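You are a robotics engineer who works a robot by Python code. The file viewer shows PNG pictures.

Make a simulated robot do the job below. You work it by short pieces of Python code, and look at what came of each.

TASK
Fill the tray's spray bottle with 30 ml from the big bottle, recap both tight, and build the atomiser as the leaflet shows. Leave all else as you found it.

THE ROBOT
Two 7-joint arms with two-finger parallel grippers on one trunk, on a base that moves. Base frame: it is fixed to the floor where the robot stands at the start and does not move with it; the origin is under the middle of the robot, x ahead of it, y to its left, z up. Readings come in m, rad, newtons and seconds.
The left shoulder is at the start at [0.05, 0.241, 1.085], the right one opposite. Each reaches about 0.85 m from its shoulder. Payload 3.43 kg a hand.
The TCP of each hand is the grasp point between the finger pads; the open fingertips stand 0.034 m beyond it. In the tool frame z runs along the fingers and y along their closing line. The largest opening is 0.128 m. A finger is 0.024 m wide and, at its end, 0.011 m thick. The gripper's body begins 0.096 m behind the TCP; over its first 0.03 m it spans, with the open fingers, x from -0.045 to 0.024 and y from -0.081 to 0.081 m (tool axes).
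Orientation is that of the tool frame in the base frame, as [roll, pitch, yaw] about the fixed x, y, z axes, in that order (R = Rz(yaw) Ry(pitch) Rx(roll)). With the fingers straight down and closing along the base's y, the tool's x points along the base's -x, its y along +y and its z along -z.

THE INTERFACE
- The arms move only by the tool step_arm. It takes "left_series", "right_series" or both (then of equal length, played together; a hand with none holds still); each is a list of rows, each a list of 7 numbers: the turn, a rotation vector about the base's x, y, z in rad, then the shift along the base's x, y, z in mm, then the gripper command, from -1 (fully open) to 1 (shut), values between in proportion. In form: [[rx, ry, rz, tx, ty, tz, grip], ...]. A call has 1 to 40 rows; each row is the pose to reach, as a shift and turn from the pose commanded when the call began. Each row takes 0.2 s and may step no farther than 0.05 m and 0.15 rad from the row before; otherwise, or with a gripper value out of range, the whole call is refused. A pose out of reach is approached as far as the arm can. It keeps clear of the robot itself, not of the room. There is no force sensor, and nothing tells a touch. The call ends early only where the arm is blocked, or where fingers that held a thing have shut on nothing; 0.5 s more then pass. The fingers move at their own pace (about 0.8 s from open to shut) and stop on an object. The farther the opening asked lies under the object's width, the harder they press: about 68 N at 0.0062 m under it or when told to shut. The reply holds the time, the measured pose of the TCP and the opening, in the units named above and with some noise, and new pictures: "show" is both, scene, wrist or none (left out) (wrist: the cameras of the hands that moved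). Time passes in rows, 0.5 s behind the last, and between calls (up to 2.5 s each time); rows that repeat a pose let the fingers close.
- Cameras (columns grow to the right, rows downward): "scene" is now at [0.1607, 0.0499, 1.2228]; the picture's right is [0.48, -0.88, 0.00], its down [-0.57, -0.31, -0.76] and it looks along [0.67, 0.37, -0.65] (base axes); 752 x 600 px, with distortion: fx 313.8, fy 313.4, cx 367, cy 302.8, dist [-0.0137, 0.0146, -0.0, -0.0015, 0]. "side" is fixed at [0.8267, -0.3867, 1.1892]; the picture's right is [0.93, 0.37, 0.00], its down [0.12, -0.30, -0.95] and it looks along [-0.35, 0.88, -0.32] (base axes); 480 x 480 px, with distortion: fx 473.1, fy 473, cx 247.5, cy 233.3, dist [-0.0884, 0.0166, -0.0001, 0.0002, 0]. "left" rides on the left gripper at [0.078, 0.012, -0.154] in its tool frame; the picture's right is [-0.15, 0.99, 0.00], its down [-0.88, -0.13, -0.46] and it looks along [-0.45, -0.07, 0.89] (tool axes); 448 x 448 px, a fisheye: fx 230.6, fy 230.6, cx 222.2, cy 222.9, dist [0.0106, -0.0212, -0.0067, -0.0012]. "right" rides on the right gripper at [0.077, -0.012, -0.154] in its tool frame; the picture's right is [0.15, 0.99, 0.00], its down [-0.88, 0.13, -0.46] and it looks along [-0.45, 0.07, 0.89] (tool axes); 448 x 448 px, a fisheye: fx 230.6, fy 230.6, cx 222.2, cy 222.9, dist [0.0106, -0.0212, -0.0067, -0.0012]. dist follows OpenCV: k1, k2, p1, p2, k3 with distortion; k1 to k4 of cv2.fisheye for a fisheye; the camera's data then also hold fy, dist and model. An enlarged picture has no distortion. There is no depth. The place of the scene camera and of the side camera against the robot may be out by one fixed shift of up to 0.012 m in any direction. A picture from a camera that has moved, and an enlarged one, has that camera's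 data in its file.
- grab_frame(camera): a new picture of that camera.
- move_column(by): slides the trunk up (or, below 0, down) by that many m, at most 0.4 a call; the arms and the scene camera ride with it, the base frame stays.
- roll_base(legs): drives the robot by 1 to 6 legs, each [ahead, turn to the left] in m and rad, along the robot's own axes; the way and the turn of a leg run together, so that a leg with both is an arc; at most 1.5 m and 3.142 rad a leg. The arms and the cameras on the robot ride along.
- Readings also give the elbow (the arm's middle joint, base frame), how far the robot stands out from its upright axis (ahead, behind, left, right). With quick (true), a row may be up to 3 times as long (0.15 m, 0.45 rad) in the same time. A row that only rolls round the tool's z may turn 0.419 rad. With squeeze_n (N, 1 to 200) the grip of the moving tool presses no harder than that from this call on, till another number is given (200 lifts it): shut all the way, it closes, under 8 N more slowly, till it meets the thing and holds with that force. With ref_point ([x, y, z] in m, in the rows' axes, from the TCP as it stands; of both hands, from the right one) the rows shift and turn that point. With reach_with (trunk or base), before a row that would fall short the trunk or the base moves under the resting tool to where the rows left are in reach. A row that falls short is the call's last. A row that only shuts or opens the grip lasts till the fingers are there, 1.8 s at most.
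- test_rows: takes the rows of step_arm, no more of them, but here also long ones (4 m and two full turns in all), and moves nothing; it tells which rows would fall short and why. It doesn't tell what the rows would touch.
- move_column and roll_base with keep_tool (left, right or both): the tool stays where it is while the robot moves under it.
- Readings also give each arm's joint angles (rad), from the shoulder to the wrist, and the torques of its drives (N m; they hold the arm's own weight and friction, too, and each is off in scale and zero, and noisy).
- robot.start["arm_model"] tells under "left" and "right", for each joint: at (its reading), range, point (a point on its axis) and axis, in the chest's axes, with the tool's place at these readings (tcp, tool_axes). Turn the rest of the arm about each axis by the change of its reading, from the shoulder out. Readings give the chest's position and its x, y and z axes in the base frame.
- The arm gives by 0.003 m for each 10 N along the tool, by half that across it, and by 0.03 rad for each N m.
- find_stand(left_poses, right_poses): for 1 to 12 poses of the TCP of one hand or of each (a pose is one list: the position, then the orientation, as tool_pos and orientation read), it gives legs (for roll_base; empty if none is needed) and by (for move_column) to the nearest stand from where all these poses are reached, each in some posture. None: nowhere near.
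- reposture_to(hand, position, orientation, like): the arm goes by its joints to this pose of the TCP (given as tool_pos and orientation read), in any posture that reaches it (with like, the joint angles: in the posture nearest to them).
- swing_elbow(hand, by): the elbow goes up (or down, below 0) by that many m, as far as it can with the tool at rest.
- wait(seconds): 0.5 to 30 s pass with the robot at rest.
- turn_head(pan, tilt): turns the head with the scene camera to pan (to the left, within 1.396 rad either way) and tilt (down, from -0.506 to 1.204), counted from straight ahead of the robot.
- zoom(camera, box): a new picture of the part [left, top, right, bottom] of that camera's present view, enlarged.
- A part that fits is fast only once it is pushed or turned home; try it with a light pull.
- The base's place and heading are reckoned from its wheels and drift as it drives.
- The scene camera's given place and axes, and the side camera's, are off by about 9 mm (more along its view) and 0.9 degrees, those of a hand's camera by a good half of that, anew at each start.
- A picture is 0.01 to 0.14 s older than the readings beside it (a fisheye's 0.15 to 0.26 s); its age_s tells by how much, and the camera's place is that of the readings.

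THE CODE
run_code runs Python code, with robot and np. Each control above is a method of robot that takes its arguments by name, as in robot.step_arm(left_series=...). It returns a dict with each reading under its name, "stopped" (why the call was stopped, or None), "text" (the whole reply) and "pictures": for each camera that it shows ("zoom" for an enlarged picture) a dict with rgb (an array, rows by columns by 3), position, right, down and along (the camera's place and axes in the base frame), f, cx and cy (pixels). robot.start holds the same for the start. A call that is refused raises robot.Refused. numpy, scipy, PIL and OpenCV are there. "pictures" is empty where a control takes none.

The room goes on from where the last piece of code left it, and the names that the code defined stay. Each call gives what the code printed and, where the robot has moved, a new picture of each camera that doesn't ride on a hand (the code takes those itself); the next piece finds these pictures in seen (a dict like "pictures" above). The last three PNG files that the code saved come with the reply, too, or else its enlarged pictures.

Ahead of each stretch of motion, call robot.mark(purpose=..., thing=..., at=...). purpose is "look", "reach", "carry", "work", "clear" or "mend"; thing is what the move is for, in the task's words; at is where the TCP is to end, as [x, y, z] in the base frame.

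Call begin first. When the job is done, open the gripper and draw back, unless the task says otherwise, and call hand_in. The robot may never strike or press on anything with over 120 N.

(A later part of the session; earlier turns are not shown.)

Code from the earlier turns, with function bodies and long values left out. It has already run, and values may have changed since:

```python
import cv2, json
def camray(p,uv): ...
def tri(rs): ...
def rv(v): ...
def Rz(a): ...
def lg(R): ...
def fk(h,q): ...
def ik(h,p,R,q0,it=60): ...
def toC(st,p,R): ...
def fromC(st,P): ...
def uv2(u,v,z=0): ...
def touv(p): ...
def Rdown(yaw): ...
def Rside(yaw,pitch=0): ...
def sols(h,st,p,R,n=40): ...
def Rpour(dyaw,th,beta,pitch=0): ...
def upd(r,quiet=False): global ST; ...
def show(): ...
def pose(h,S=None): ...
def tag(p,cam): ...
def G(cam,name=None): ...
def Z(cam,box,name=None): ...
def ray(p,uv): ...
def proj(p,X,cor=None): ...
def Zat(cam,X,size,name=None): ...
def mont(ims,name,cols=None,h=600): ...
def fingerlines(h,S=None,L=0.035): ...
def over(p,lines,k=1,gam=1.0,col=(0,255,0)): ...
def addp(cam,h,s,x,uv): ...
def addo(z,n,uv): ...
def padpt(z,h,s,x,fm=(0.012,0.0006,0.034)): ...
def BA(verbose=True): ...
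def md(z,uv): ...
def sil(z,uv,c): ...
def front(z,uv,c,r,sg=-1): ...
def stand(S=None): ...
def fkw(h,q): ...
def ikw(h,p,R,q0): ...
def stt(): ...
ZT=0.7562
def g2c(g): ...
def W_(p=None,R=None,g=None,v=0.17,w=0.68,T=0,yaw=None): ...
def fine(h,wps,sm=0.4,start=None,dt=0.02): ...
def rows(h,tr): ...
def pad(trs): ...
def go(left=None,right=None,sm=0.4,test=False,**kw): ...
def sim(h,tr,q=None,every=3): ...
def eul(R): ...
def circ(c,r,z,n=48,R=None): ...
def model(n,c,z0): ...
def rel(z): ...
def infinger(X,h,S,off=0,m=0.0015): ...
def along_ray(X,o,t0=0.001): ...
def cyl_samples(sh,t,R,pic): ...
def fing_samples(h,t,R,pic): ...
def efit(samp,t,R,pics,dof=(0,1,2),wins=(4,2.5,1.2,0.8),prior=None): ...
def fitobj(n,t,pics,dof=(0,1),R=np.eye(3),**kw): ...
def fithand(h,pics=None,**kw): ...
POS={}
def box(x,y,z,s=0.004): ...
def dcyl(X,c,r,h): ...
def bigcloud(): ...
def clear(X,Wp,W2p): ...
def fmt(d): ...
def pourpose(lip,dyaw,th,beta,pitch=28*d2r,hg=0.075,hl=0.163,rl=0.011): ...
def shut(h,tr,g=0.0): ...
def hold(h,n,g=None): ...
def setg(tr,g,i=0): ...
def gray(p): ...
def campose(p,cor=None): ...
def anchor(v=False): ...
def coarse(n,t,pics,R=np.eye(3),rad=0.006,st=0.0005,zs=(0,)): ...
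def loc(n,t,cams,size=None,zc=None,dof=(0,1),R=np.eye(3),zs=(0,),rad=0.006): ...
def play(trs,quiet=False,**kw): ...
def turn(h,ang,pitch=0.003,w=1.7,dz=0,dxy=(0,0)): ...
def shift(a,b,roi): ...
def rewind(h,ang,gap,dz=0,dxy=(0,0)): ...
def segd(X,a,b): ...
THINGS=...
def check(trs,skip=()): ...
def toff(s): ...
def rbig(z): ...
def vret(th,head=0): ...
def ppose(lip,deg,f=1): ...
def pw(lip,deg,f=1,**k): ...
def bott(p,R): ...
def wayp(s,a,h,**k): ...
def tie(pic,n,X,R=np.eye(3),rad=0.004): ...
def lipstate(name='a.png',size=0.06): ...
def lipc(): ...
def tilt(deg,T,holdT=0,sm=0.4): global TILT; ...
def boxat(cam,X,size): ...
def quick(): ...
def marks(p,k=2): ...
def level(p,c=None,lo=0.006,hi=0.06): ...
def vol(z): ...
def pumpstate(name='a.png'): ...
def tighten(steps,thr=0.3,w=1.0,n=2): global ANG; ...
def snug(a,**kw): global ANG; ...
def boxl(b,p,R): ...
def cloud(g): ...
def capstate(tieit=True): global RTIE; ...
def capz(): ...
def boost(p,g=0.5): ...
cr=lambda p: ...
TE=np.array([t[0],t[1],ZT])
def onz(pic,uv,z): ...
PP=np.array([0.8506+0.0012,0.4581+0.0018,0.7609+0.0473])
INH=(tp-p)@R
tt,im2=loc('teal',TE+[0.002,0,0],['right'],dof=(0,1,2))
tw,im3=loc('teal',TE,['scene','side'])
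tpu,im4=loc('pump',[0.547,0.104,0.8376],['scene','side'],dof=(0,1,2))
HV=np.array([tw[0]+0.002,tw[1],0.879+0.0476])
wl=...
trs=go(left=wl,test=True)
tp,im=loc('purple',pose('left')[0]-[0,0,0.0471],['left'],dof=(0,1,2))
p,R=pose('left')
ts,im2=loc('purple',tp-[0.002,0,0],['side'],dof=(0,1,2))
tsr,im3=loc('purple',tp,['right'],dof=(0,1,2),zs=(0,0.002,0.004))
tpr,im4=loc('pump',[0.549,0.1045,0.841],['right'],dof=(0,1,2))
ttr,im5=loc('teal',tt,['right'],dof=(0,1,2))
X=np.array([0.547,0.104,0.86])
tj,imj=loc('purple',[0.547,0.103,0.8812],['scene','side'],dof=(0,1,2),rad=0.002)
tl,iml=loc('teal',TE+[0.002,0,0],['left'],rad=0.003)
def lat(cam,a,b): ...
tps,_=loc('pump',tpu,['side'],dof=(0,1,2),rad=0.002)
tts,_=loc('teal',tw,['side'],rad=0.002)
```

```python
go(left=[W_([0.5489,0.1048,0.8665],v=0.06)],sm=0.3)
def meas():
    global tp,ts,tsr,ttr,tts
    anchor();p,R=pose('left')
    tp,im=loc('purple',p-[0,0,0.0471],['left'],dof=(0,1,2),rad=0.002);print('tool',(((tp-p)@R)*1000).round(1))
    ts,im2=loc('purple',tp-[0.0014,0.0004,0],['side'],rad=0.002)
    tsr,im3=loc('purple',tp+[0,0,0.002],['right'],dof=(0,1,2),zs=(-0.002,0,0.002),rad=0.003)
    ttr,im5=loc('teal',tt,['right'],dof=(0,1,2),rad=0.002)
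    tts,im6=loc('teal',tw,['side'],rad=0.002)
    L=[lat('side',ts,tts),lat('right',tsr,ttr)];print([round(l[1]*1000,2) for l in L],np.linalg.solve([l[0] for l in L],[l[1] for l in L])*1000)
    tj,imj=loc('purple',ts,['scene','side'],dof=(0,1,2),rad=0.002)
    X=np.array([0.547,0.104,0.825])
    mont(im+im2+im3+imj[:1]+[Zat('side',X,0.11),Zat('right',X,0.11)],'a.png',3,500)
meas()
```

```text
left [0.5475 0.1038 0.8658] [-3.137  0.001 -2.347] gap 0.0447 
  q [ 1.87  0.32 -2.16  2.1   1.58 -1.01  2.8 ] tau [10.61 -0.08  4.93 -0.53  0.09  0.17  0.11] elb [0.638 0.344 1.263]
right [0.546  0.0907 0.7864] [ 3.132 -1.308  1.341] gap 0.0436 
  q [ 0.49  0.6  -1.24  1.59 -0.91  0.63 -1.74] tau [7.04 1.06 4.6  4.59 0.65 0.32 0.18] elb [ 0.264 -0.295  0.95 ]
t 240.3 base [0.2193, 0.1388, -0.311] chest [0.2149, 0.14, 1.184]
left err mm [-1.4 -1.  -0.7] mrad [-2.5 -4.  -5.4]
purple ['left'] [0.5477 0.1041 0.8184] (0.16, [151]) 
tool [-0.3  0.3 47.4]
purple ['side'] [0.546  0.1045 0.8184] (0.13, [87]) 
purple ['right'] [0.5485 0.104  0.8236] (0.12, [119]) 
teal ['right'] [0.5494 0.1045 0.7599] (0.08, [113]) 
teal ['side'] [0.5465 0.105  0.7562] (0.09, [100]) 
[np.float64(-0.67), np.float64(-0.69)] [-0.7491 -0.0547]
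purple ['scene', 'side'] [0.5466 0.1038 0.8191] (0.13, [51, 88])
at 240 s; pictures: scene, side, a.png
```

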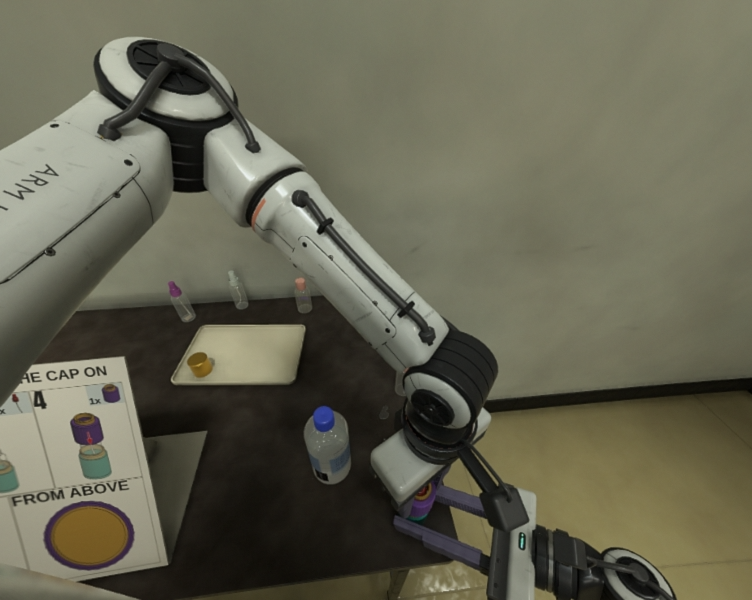

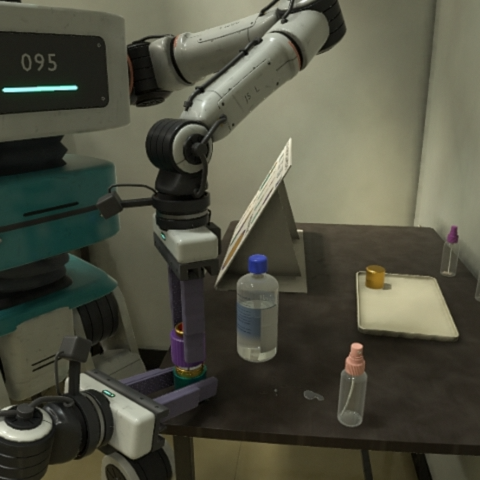

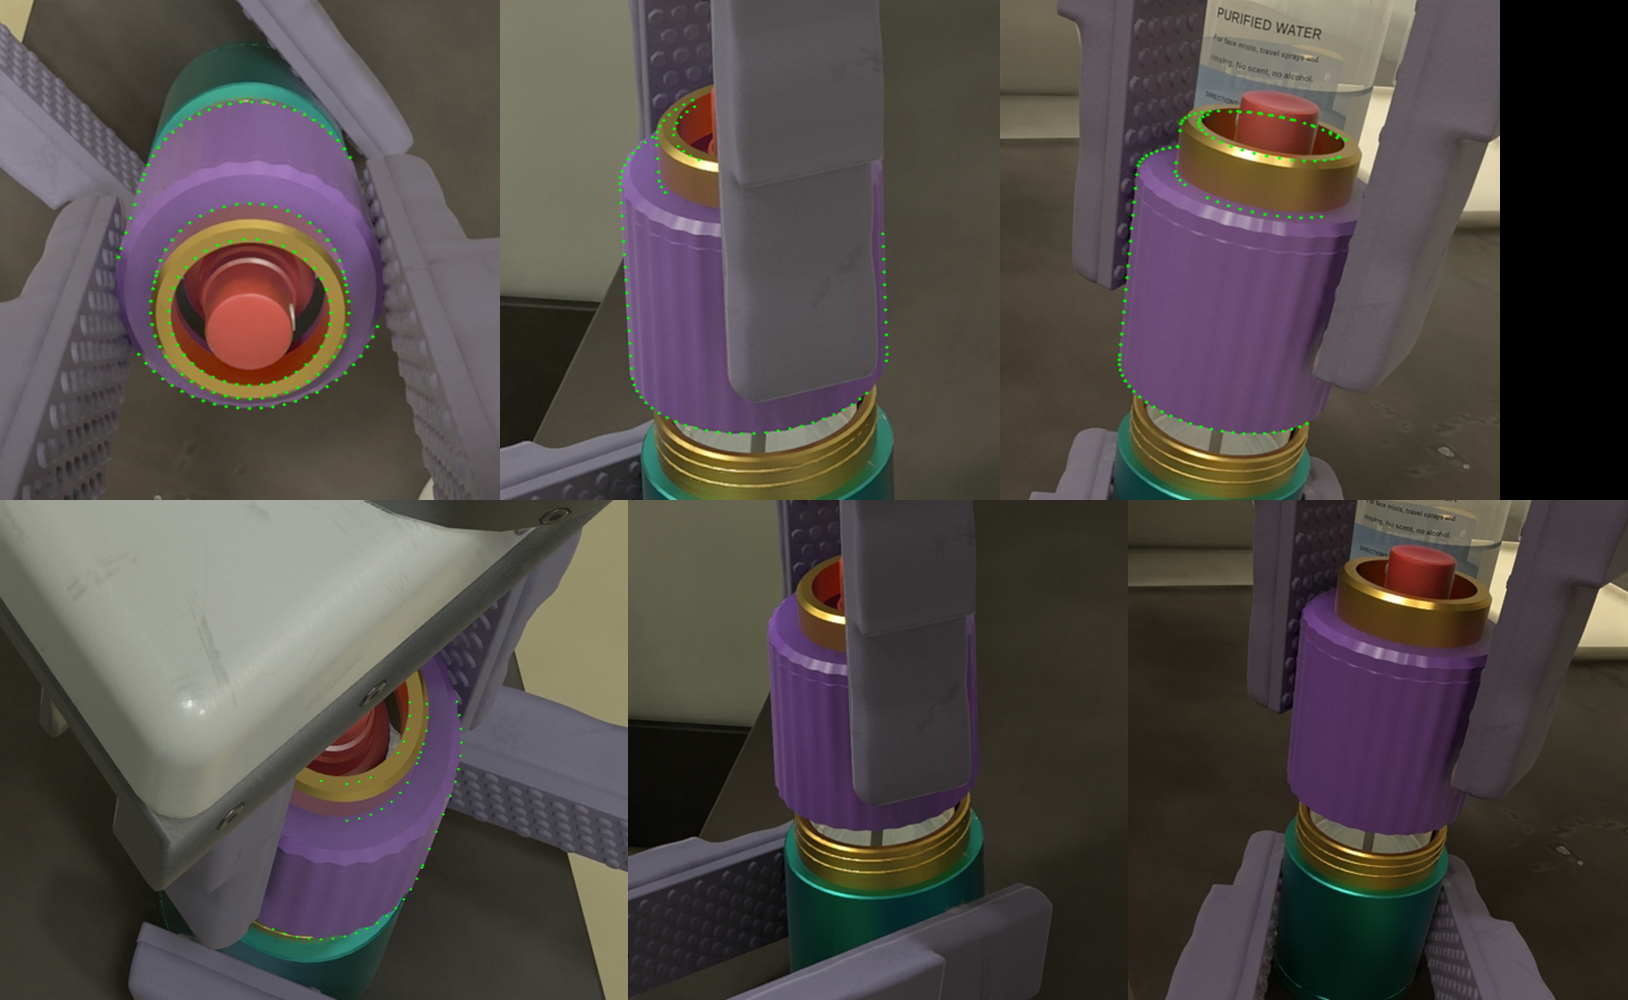

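```python
go(left=[W_([0.5496,0.1051,0.861],v=0.02),W_([0.5496,0.1051,0.851],v=0.02)],sm=0.3)
meas()
```

```text
left [0.5501 0.1051 0.8554] [-3.139  0.003 -2.347] gap 0.0447 
  q [ 1.84  0.31 -2.17  2.09  1.55 -1.    2.81] tau [ 6.85 -1.44  3.21 -1.74 -0.14  0.53  0.04] elb [0.639 0.34  1.256]
right [0.5459 0.0906 0.7864] [ 3.131 -1.311  1.342] gap 0.0436 
  q [ 0.49  0.6  -1.24  1.59 -0.91  0.64 -1.74] tau [6.27 0.04 4.7  4.84 0.73 0.51 0.14] elb [ 0.264 -0.295  0.95 ]
t 241.6 base [0.2193, 0.1388, -0.311] chest [0.2155, 0.1407, 1.1844]
left err mm [0.5 0.  4.4] mrad [ 0.3 -4.  -5.4]
purple ['left'] [0.5503 0.1054 0.808 ] (0.15, [145]) 
tool [-0.2  0.2 47.4]
purple ['side'] [0.547  0.1037 0.808 ] (0.13, [78]) 
purple ['right'] [0.5489 0.1022 0.8125] (0.1, [131]) 
teal ['right'] [0.5493 0.1045 0.7598] (0.01, [78]) 
teal ['side'] [0.5462 0.1047 0.7562] (0.11, [68]) 
[np.float64(0.18), np.float64(0.34)] [ 0.3019 -0.1659]
purple ['scene', 'side'] [0.5473 0.104  0.8079] (0.21, [60, 82])
at 242 s; pictures: scene, side, a.png
```

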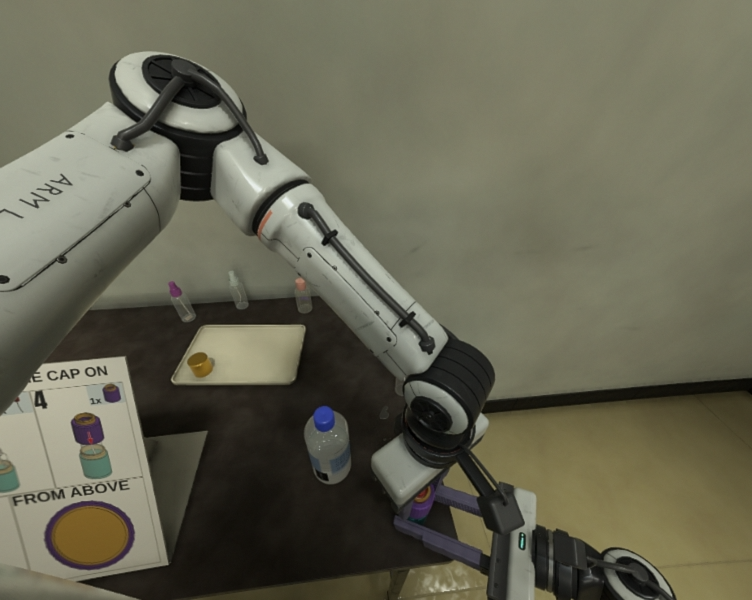

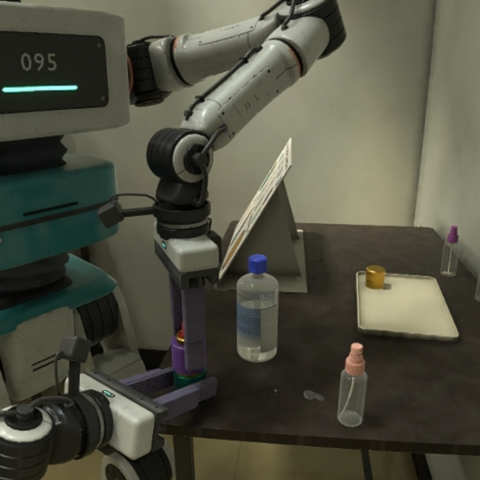

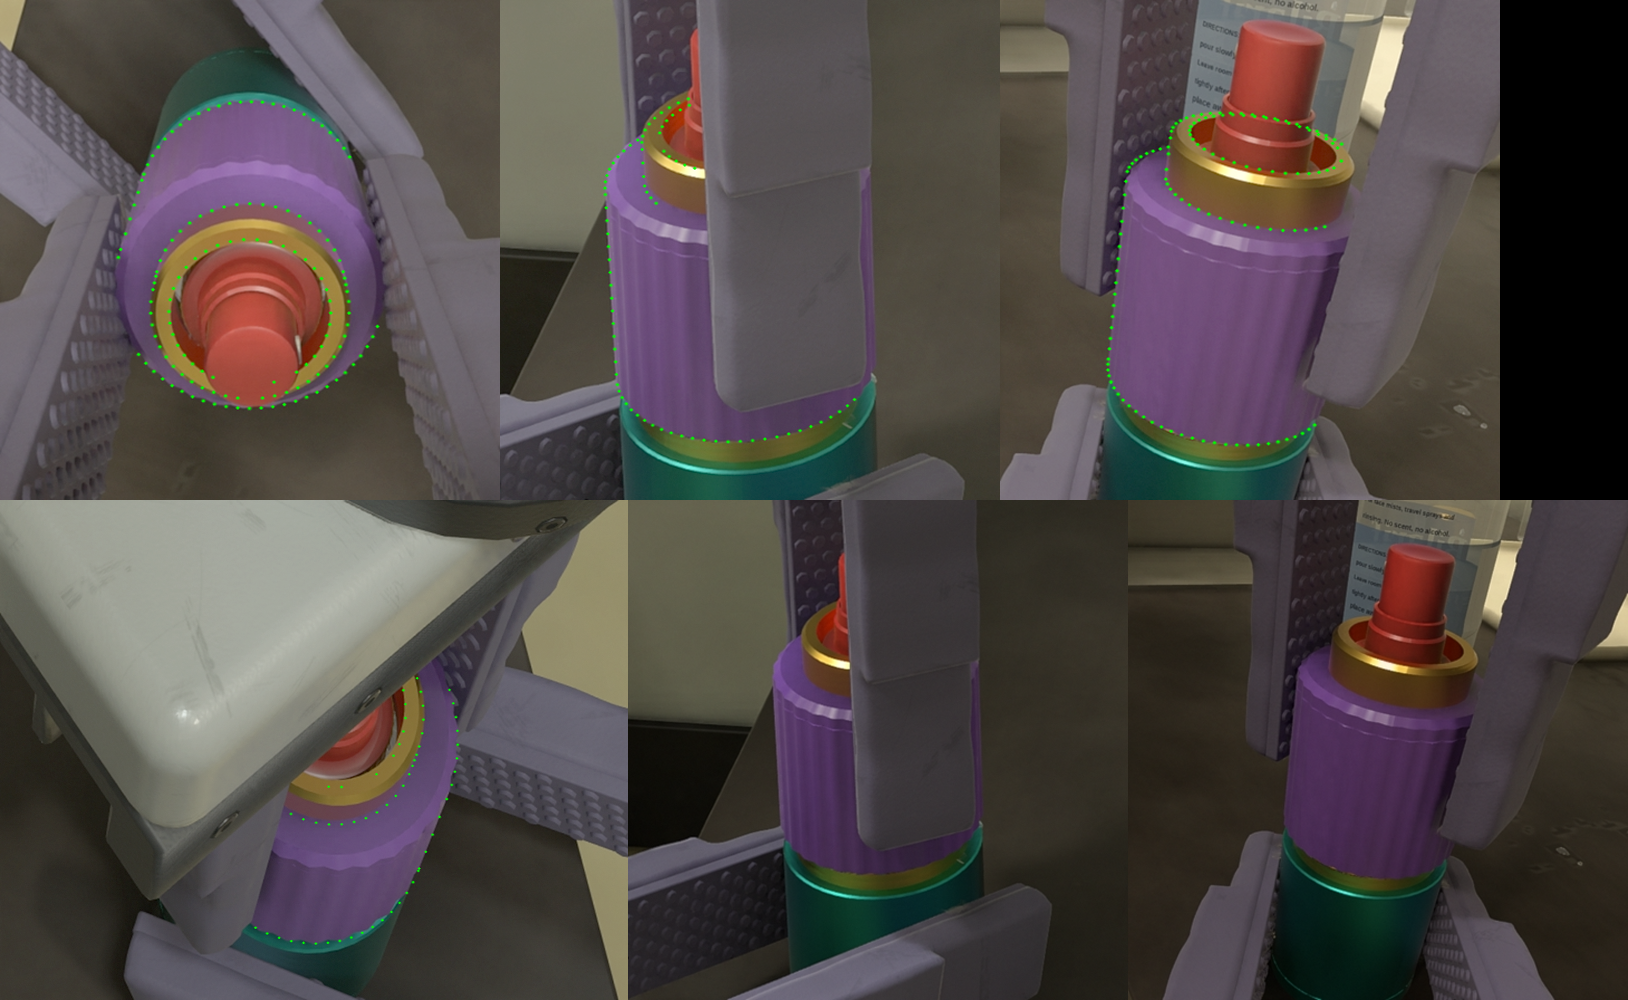

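```python
trs={'left':turn('left',-5.5,pitch=0.002)};check(trs,skip=('teal','spray','collar','top'))
robot.mark(purpose='work',thing='purple sleeve of the atomiser',at=[0.5496,0.1051,0.848])
NK=np.array([0.547,0.1043,0.81]);SZ=0.09
PR=[Zat('right',NK,SZ)];PS=[Zat('side',NK,SZ)];PLs=[Zat('left',NK+[0,0,.005],SZ)]
play(trs);ANG=5.5
meas()
```

```text
left 19 q [ 1.86  0.28 -2.22  2.08  1.56 -0.95 -2.68] {'lim': 0.27, 'j6': 0.949, 'arm-leaf': 0.192, 'hand-leaf': 0.253, 'table': 0.059, 'pink': 0.159, 'big': 0.065, 'bigneck': 0.062, 'gold': 0.423, 'pinkc': 0.162, 'pinkt': 0.156, 'b1': 0.575, 'b2': 0.519}
hand-hand 0.014
left [0.5492 0.1044 0.854 ] [-3.14   0.004 -1.552] gap 0.0447 
  q [ 1.87  0.29 -2.21  2.08  1.57 -0.96 -2.69] tau [ 7.84 -0.97  3.77 -1.63 -0.4   0.59 -0.01] elb [0.637 0.332 1.262]
right [0.5459 0.0904 0.7864] [ 3.137 -1.308  1.334] gap 0.0436 
  q [ 0.49  0.6  -1.24  1.59 -0.91  0.64 -1.74] tau [ 6.58 -0.48  3.96  5.84  0.79  0.67  0.15] elb [ 0.264 -0.295  0.95 ]
t 245.9 base [0.2193, 0.1388, -0.311] chest [0.2156, 0.1406, 1.1839]
left err mm [-0.4 -0.7  4.8] mrad [ 4.  -1.5  6.4]
purple ['left'] [0.5491 0.1047 0.8069] (0.14, [140]) 
tool [-0.1  0.1 47.1]
purple ['side'] [0.5473 0.1031 0.8069] (0.15, [114]) 
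purple ['right'] [0.5492 0.1037 0.8087] (0.22, [126]) 
teal ['right'] [0.5492 0.1039 0.7602] (0.05, [109]) 
teal ['side'] [0.5475 0.1023 0.7562] (0.12, [73]) 
[np.float64(0.3), np.float64(0.09)] [0.1915 0.2717]
purple ['scene', 'side'] [0.5479 0.1021 0.8064] (0.14, [114])
at 246 s; pictures: scene, side, a.png
```

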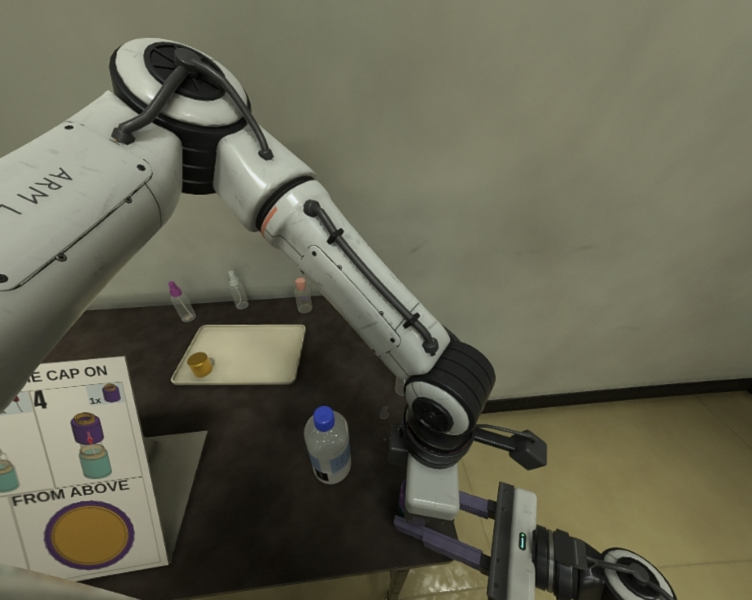

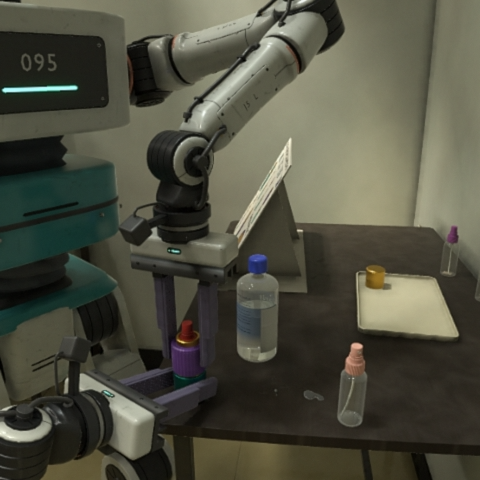

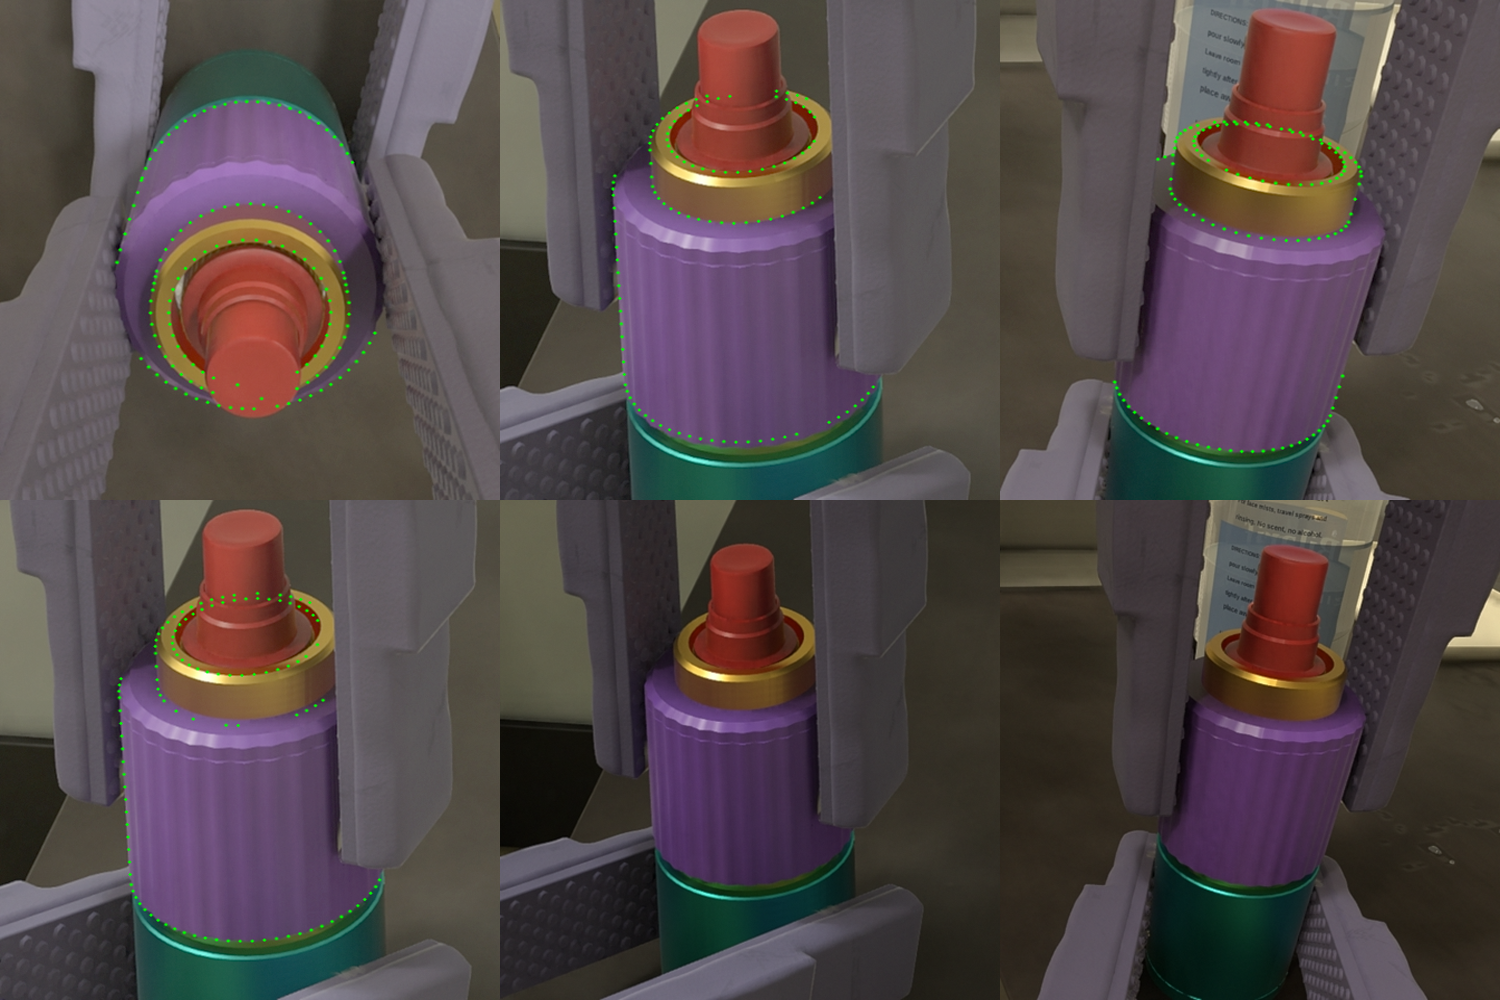

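```python
PR.append(Zat('right',NK,SZ));PS.append(Zat('side',NK,SZ))
def strip(pic,c,r=0.0226,z0=0.793,z1=0.853):
    o=campose(pic)[0];a0=np.arctan2(o[1]-c[1],o[0]-c[0]);zz=np.arange(z1,z0,-0.0001);aa=a0+np.linspace(-0.55,0.55,250)
    A,Zz=np.meshgrid(aa,zz);X=np.stack([c[0]+r*np.cos(A),c[1]+r*np.sin(A),Zz],-1).reshape(-1,3)
    uv=proj(pic,X).reshape(len(zz),len(aa),2).astype(np.float32);im=boost(cv2.remap(pic['rgb'],uv[...,0],uv[...,1],cv2.INTER_CUBIC),0.6).copy()
    for i,z in enumerate(zz):
        k=int(round(z*1e4))
        if k%10==0: im[i,:(14 if k%50==0 else 6)]=255
        if k%50==0: cv2.putText(im,str(k//10),(16,i+4),0,0.4,(255,255,255),1)
    return im
mont([strip(p,(0.5473,0.1042)) for p in PS]+[strip(p,(0.5493,0.1045)) for p in PR],'a.png',4,900)
```

```text
at 246 s; pictures: a.png
```

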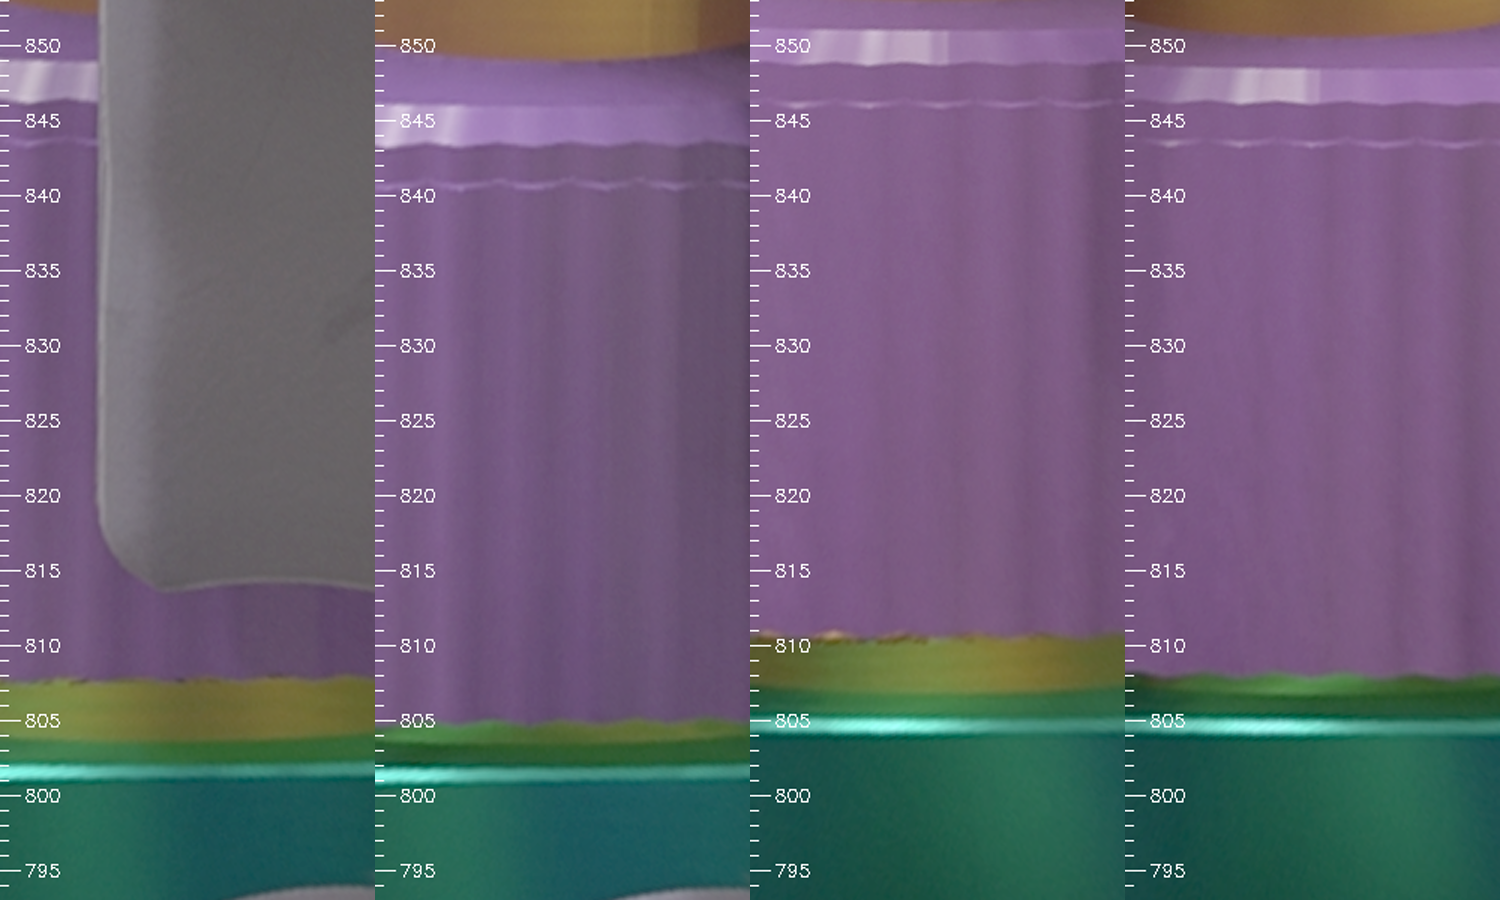

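```python
trs={'left':rewind('left',5.0,0.058,dz=0.0035,dxy=(-0.0004,-0.0002))};check(trs,skip=('teal','spray','collar','top'))
play(trs)
PR=[Zat('right',NK,SZ)];PLs=[Zat('left',NK+[0,0,.005],SZ)]
tighten([3.75],w=1.7,n=1)
PS.append(Zat('side',NK,SZ))
mont([strip(PS[-1],(0.5473,0.1042))]+[strip(p,(0.5493,0.1045)) for p in PR],'a.png',4,900)
mont(PR+PLs,'b.png',4,448)
```

```text
left 18 q [ 1.84  0.31 -2.18  2.09  1.55 -0.99  2.32] {'lim': 0.321, 'j6': 0.955, 'arm-leaf': 0.193, 'hand-leaf': 0.254, 'table': 0.059, 'pink': 0.152, 'big': 0.063, 'bigneck': 0.062, 'gold': 0.423, 'pinkc': 0.156, 'pinkt': 0.156, 'b1': 0.575, 'b2': 0.519}
hand-hand 0.012
left [0.5491 0.1045 0.8527] [-3.14   0.002 -2.841] gap 0.0447 
  q [ 1.85  0.3  -2.19  2.09  1.55 -0.98  2.32] tau [10.14  0.1   5.03 -0.19  0.11 -0.05  0.08] elb [0.636 0.339 1.255]
right [0.5456 0.0909 0.7865] [ 3.132 -1.308  1.342] gap 0.0436 
  q [ 0.49  0.6  -1.24  1.59 -0.91  0.63 -1.74] tau [6.99 1.06 5.02 4.06 0.62 0.03 0.14] elb [ 0.264 -0.295  0.955]
t 251.2 base [0.2193, 0.1388, -0.311] chest [0.216, 0.1405, 1.1841]
left err mm [-0.1 -0.4 -0. ] mrad [-0.9 -2.4  0.6]
9.25 tau7 0.0 yaw err -0.6 err [-0.7  0.4  0.5] gap 0.0446 0.0436 j7 -1.44 R tau [0.69, 0.35, 0.09]
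at 254 s; pictures: scene, side, a.png, b.png
```

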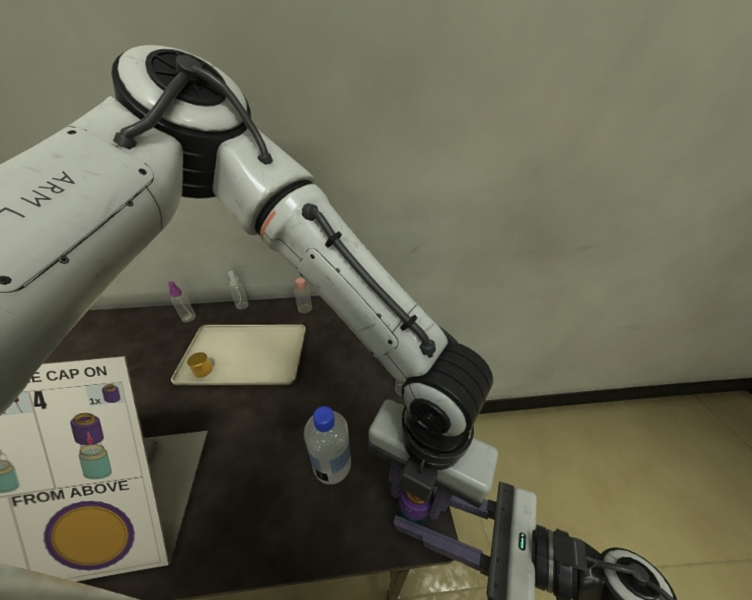

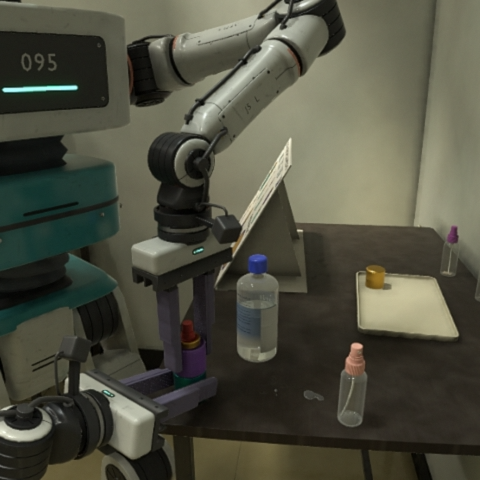

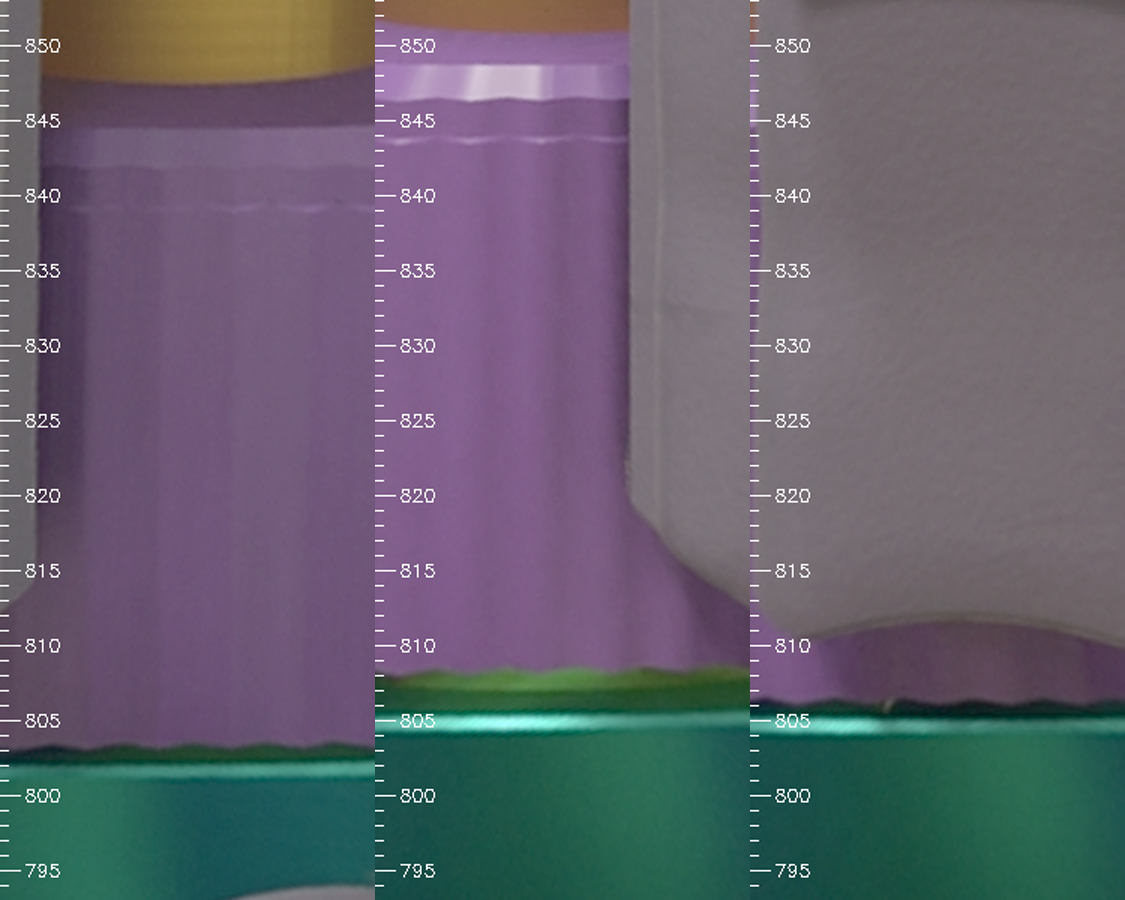

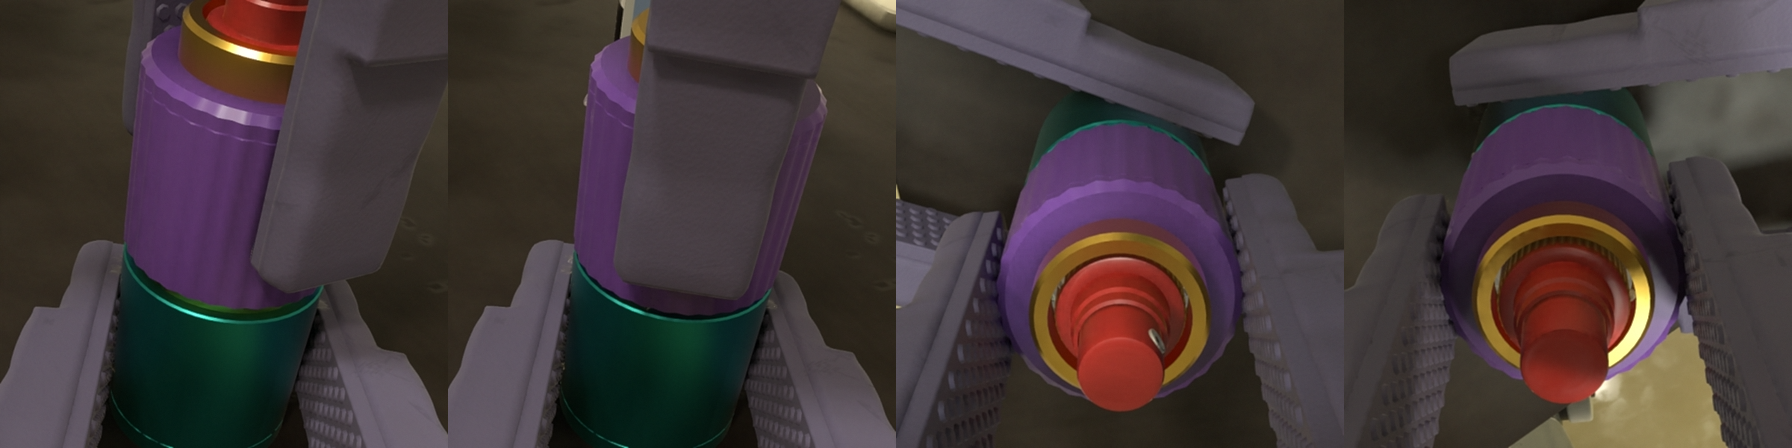

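```python
tighten([0.4,0.4,0.4],w=0.8,n=1)
PS.append(Zat('side',NK,SZ))
mont([strip(PS[-1],(0.5473,0.1042))]+[strip(p,(0.5493,0.1045)) for p in PR[1:]],'a.png',5,900)
mont(PR[1:]+PLs[1:],'b.png',len(PR)-1,448)
```

```text
9.65 tau7 0.04 yaw err -2.6 err [-0.7  0.4  0.6] gap 0.0446 0.0436 j7 -1.841 R tau [0.66, 0.33, 0.1]
10.05 tau7 0.0 yaw err -4.6 err [-0.7  0.4  0.6] gap 0.0446 0.0436 j7 -2.239 R tau [0.52, 0.2, 0.17]
10.45 tau7 0.01 yaw err 4.4 err [-1.   0.5  0.6] gap 0.0446 0.0436 j7 -2.63 R tau [0.66, -0.02, 0.2]
at 258 s; pictures: scene, side, a.png, b.png
```

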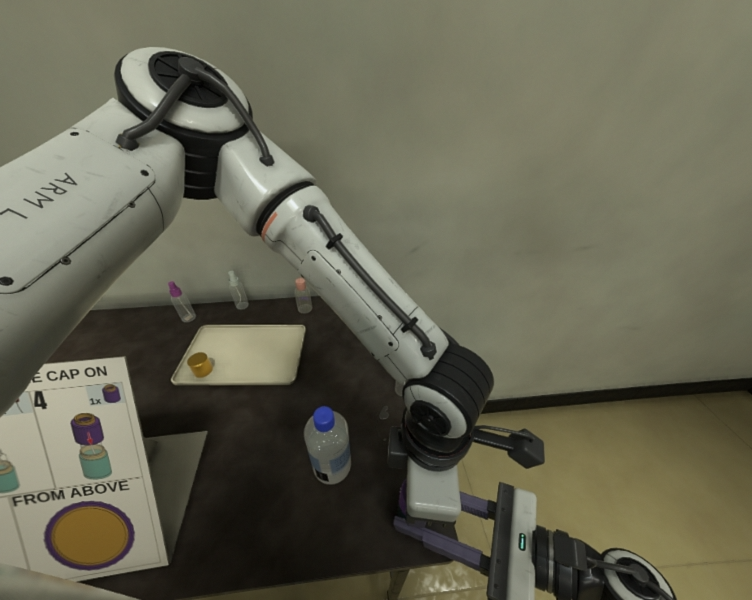

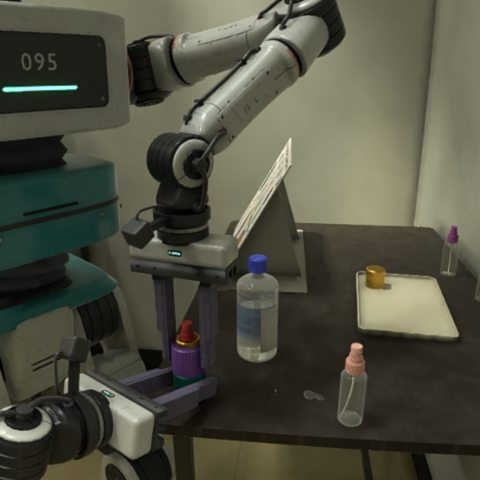

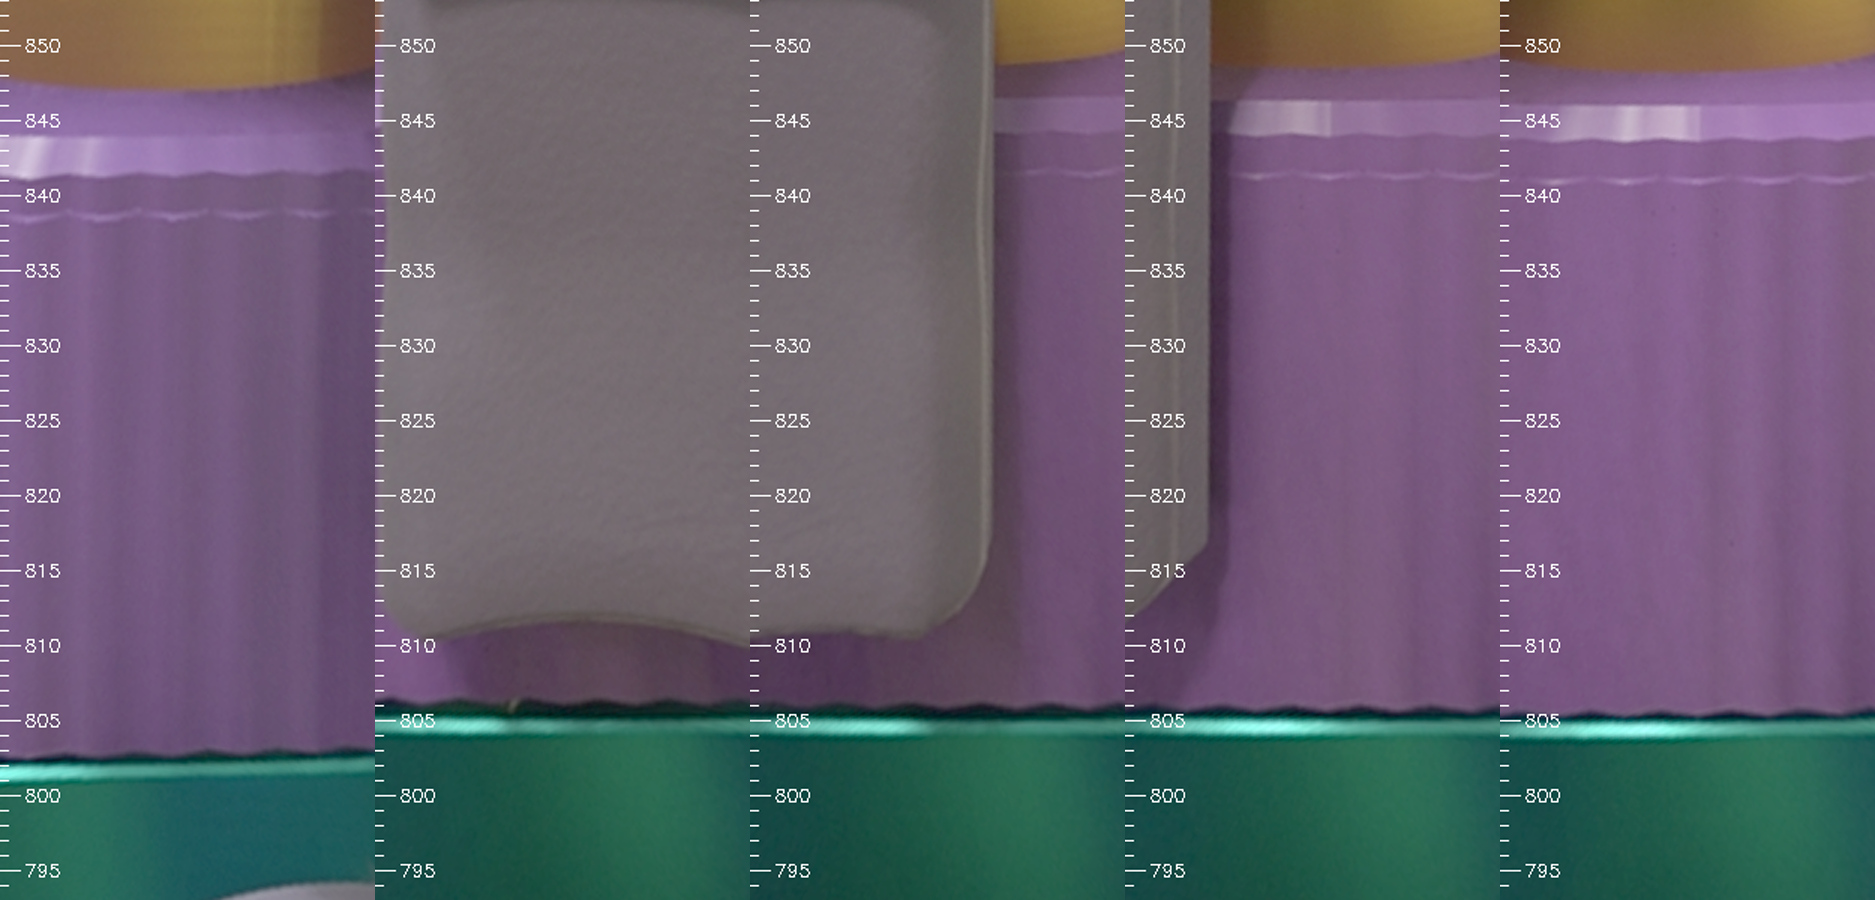

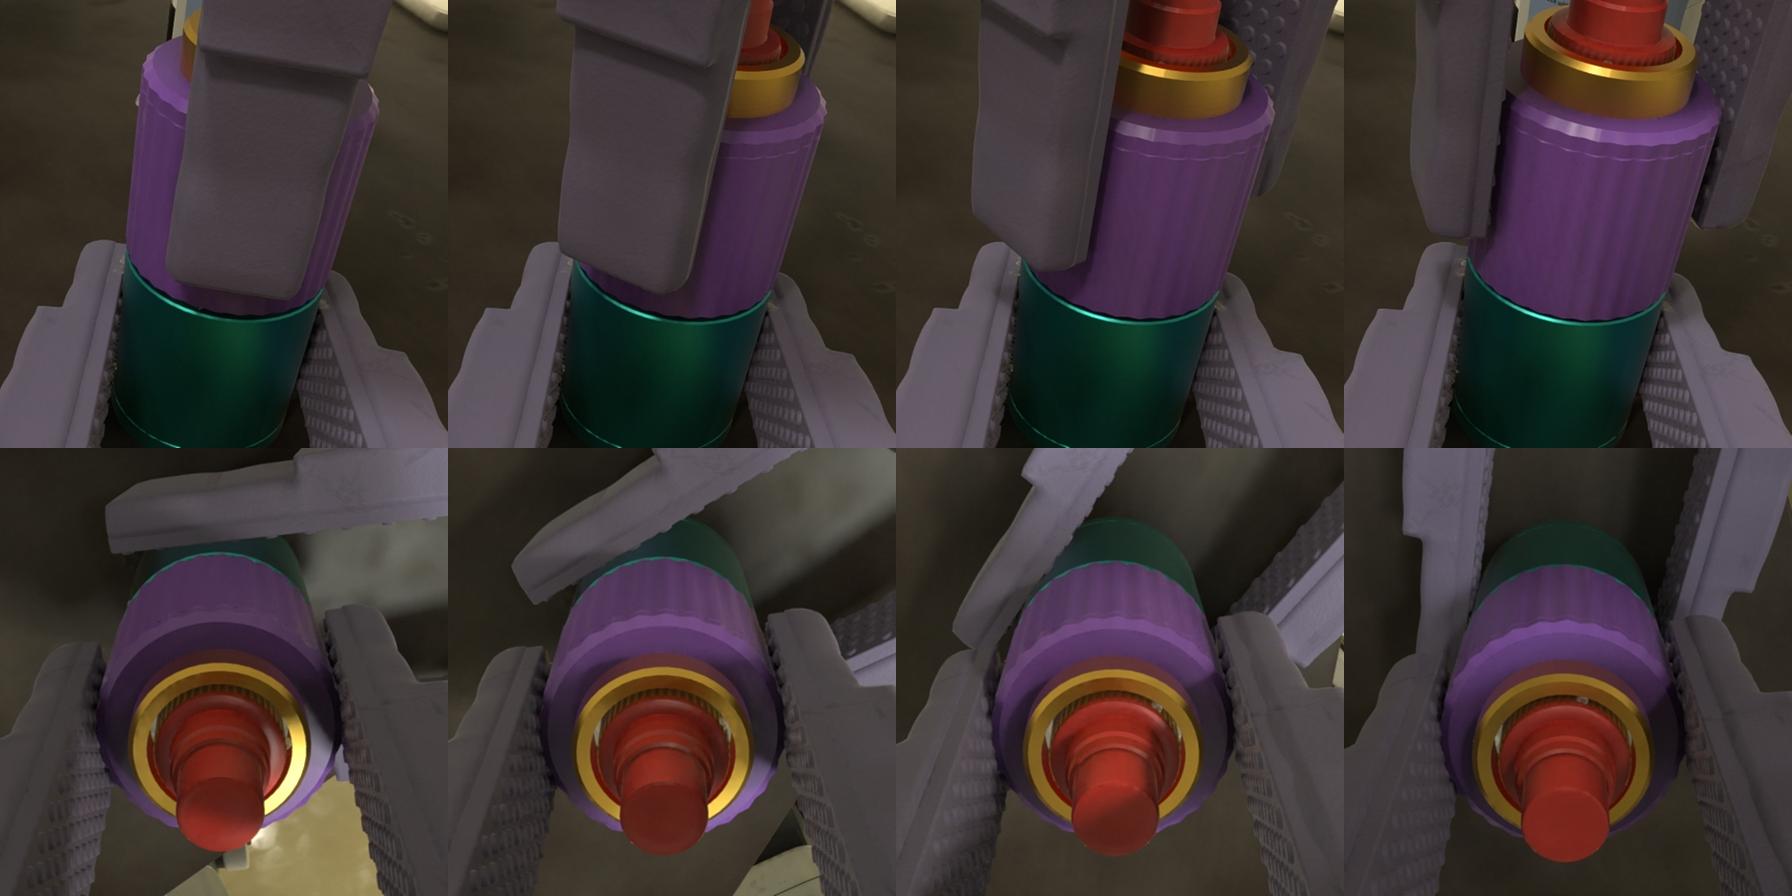

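```python
trs={'left':rewind('left',3.0,0.058,dz=0.0005)}
play(trs,quiet=True)
PR=[Zat('right',NK,SZ)];PLs=[Zat('left',NK+[0,0,.005],SZ)]
tighten([1.95],w=1.2,n=1)
PS.append(Zat('side',NK,SZ))
mont([strip(p,(0.5473,0.1042)) for p in PS[-2:]]+[strip(p,(0.5493,0.1045)) for p in PR],'a.png',5,900)
mont(PR+PLs,'b.png',4,448)
```

```text
12.4 tau7 -0.13 yaw err -1.6 err [ 0.  -1.   0.8] gap 0.0443 0.0436 j7 -1.583 R tau [0.55, 0.24, 0.2]
at 265 s; pictures: scene, side, a.png, b.png
```

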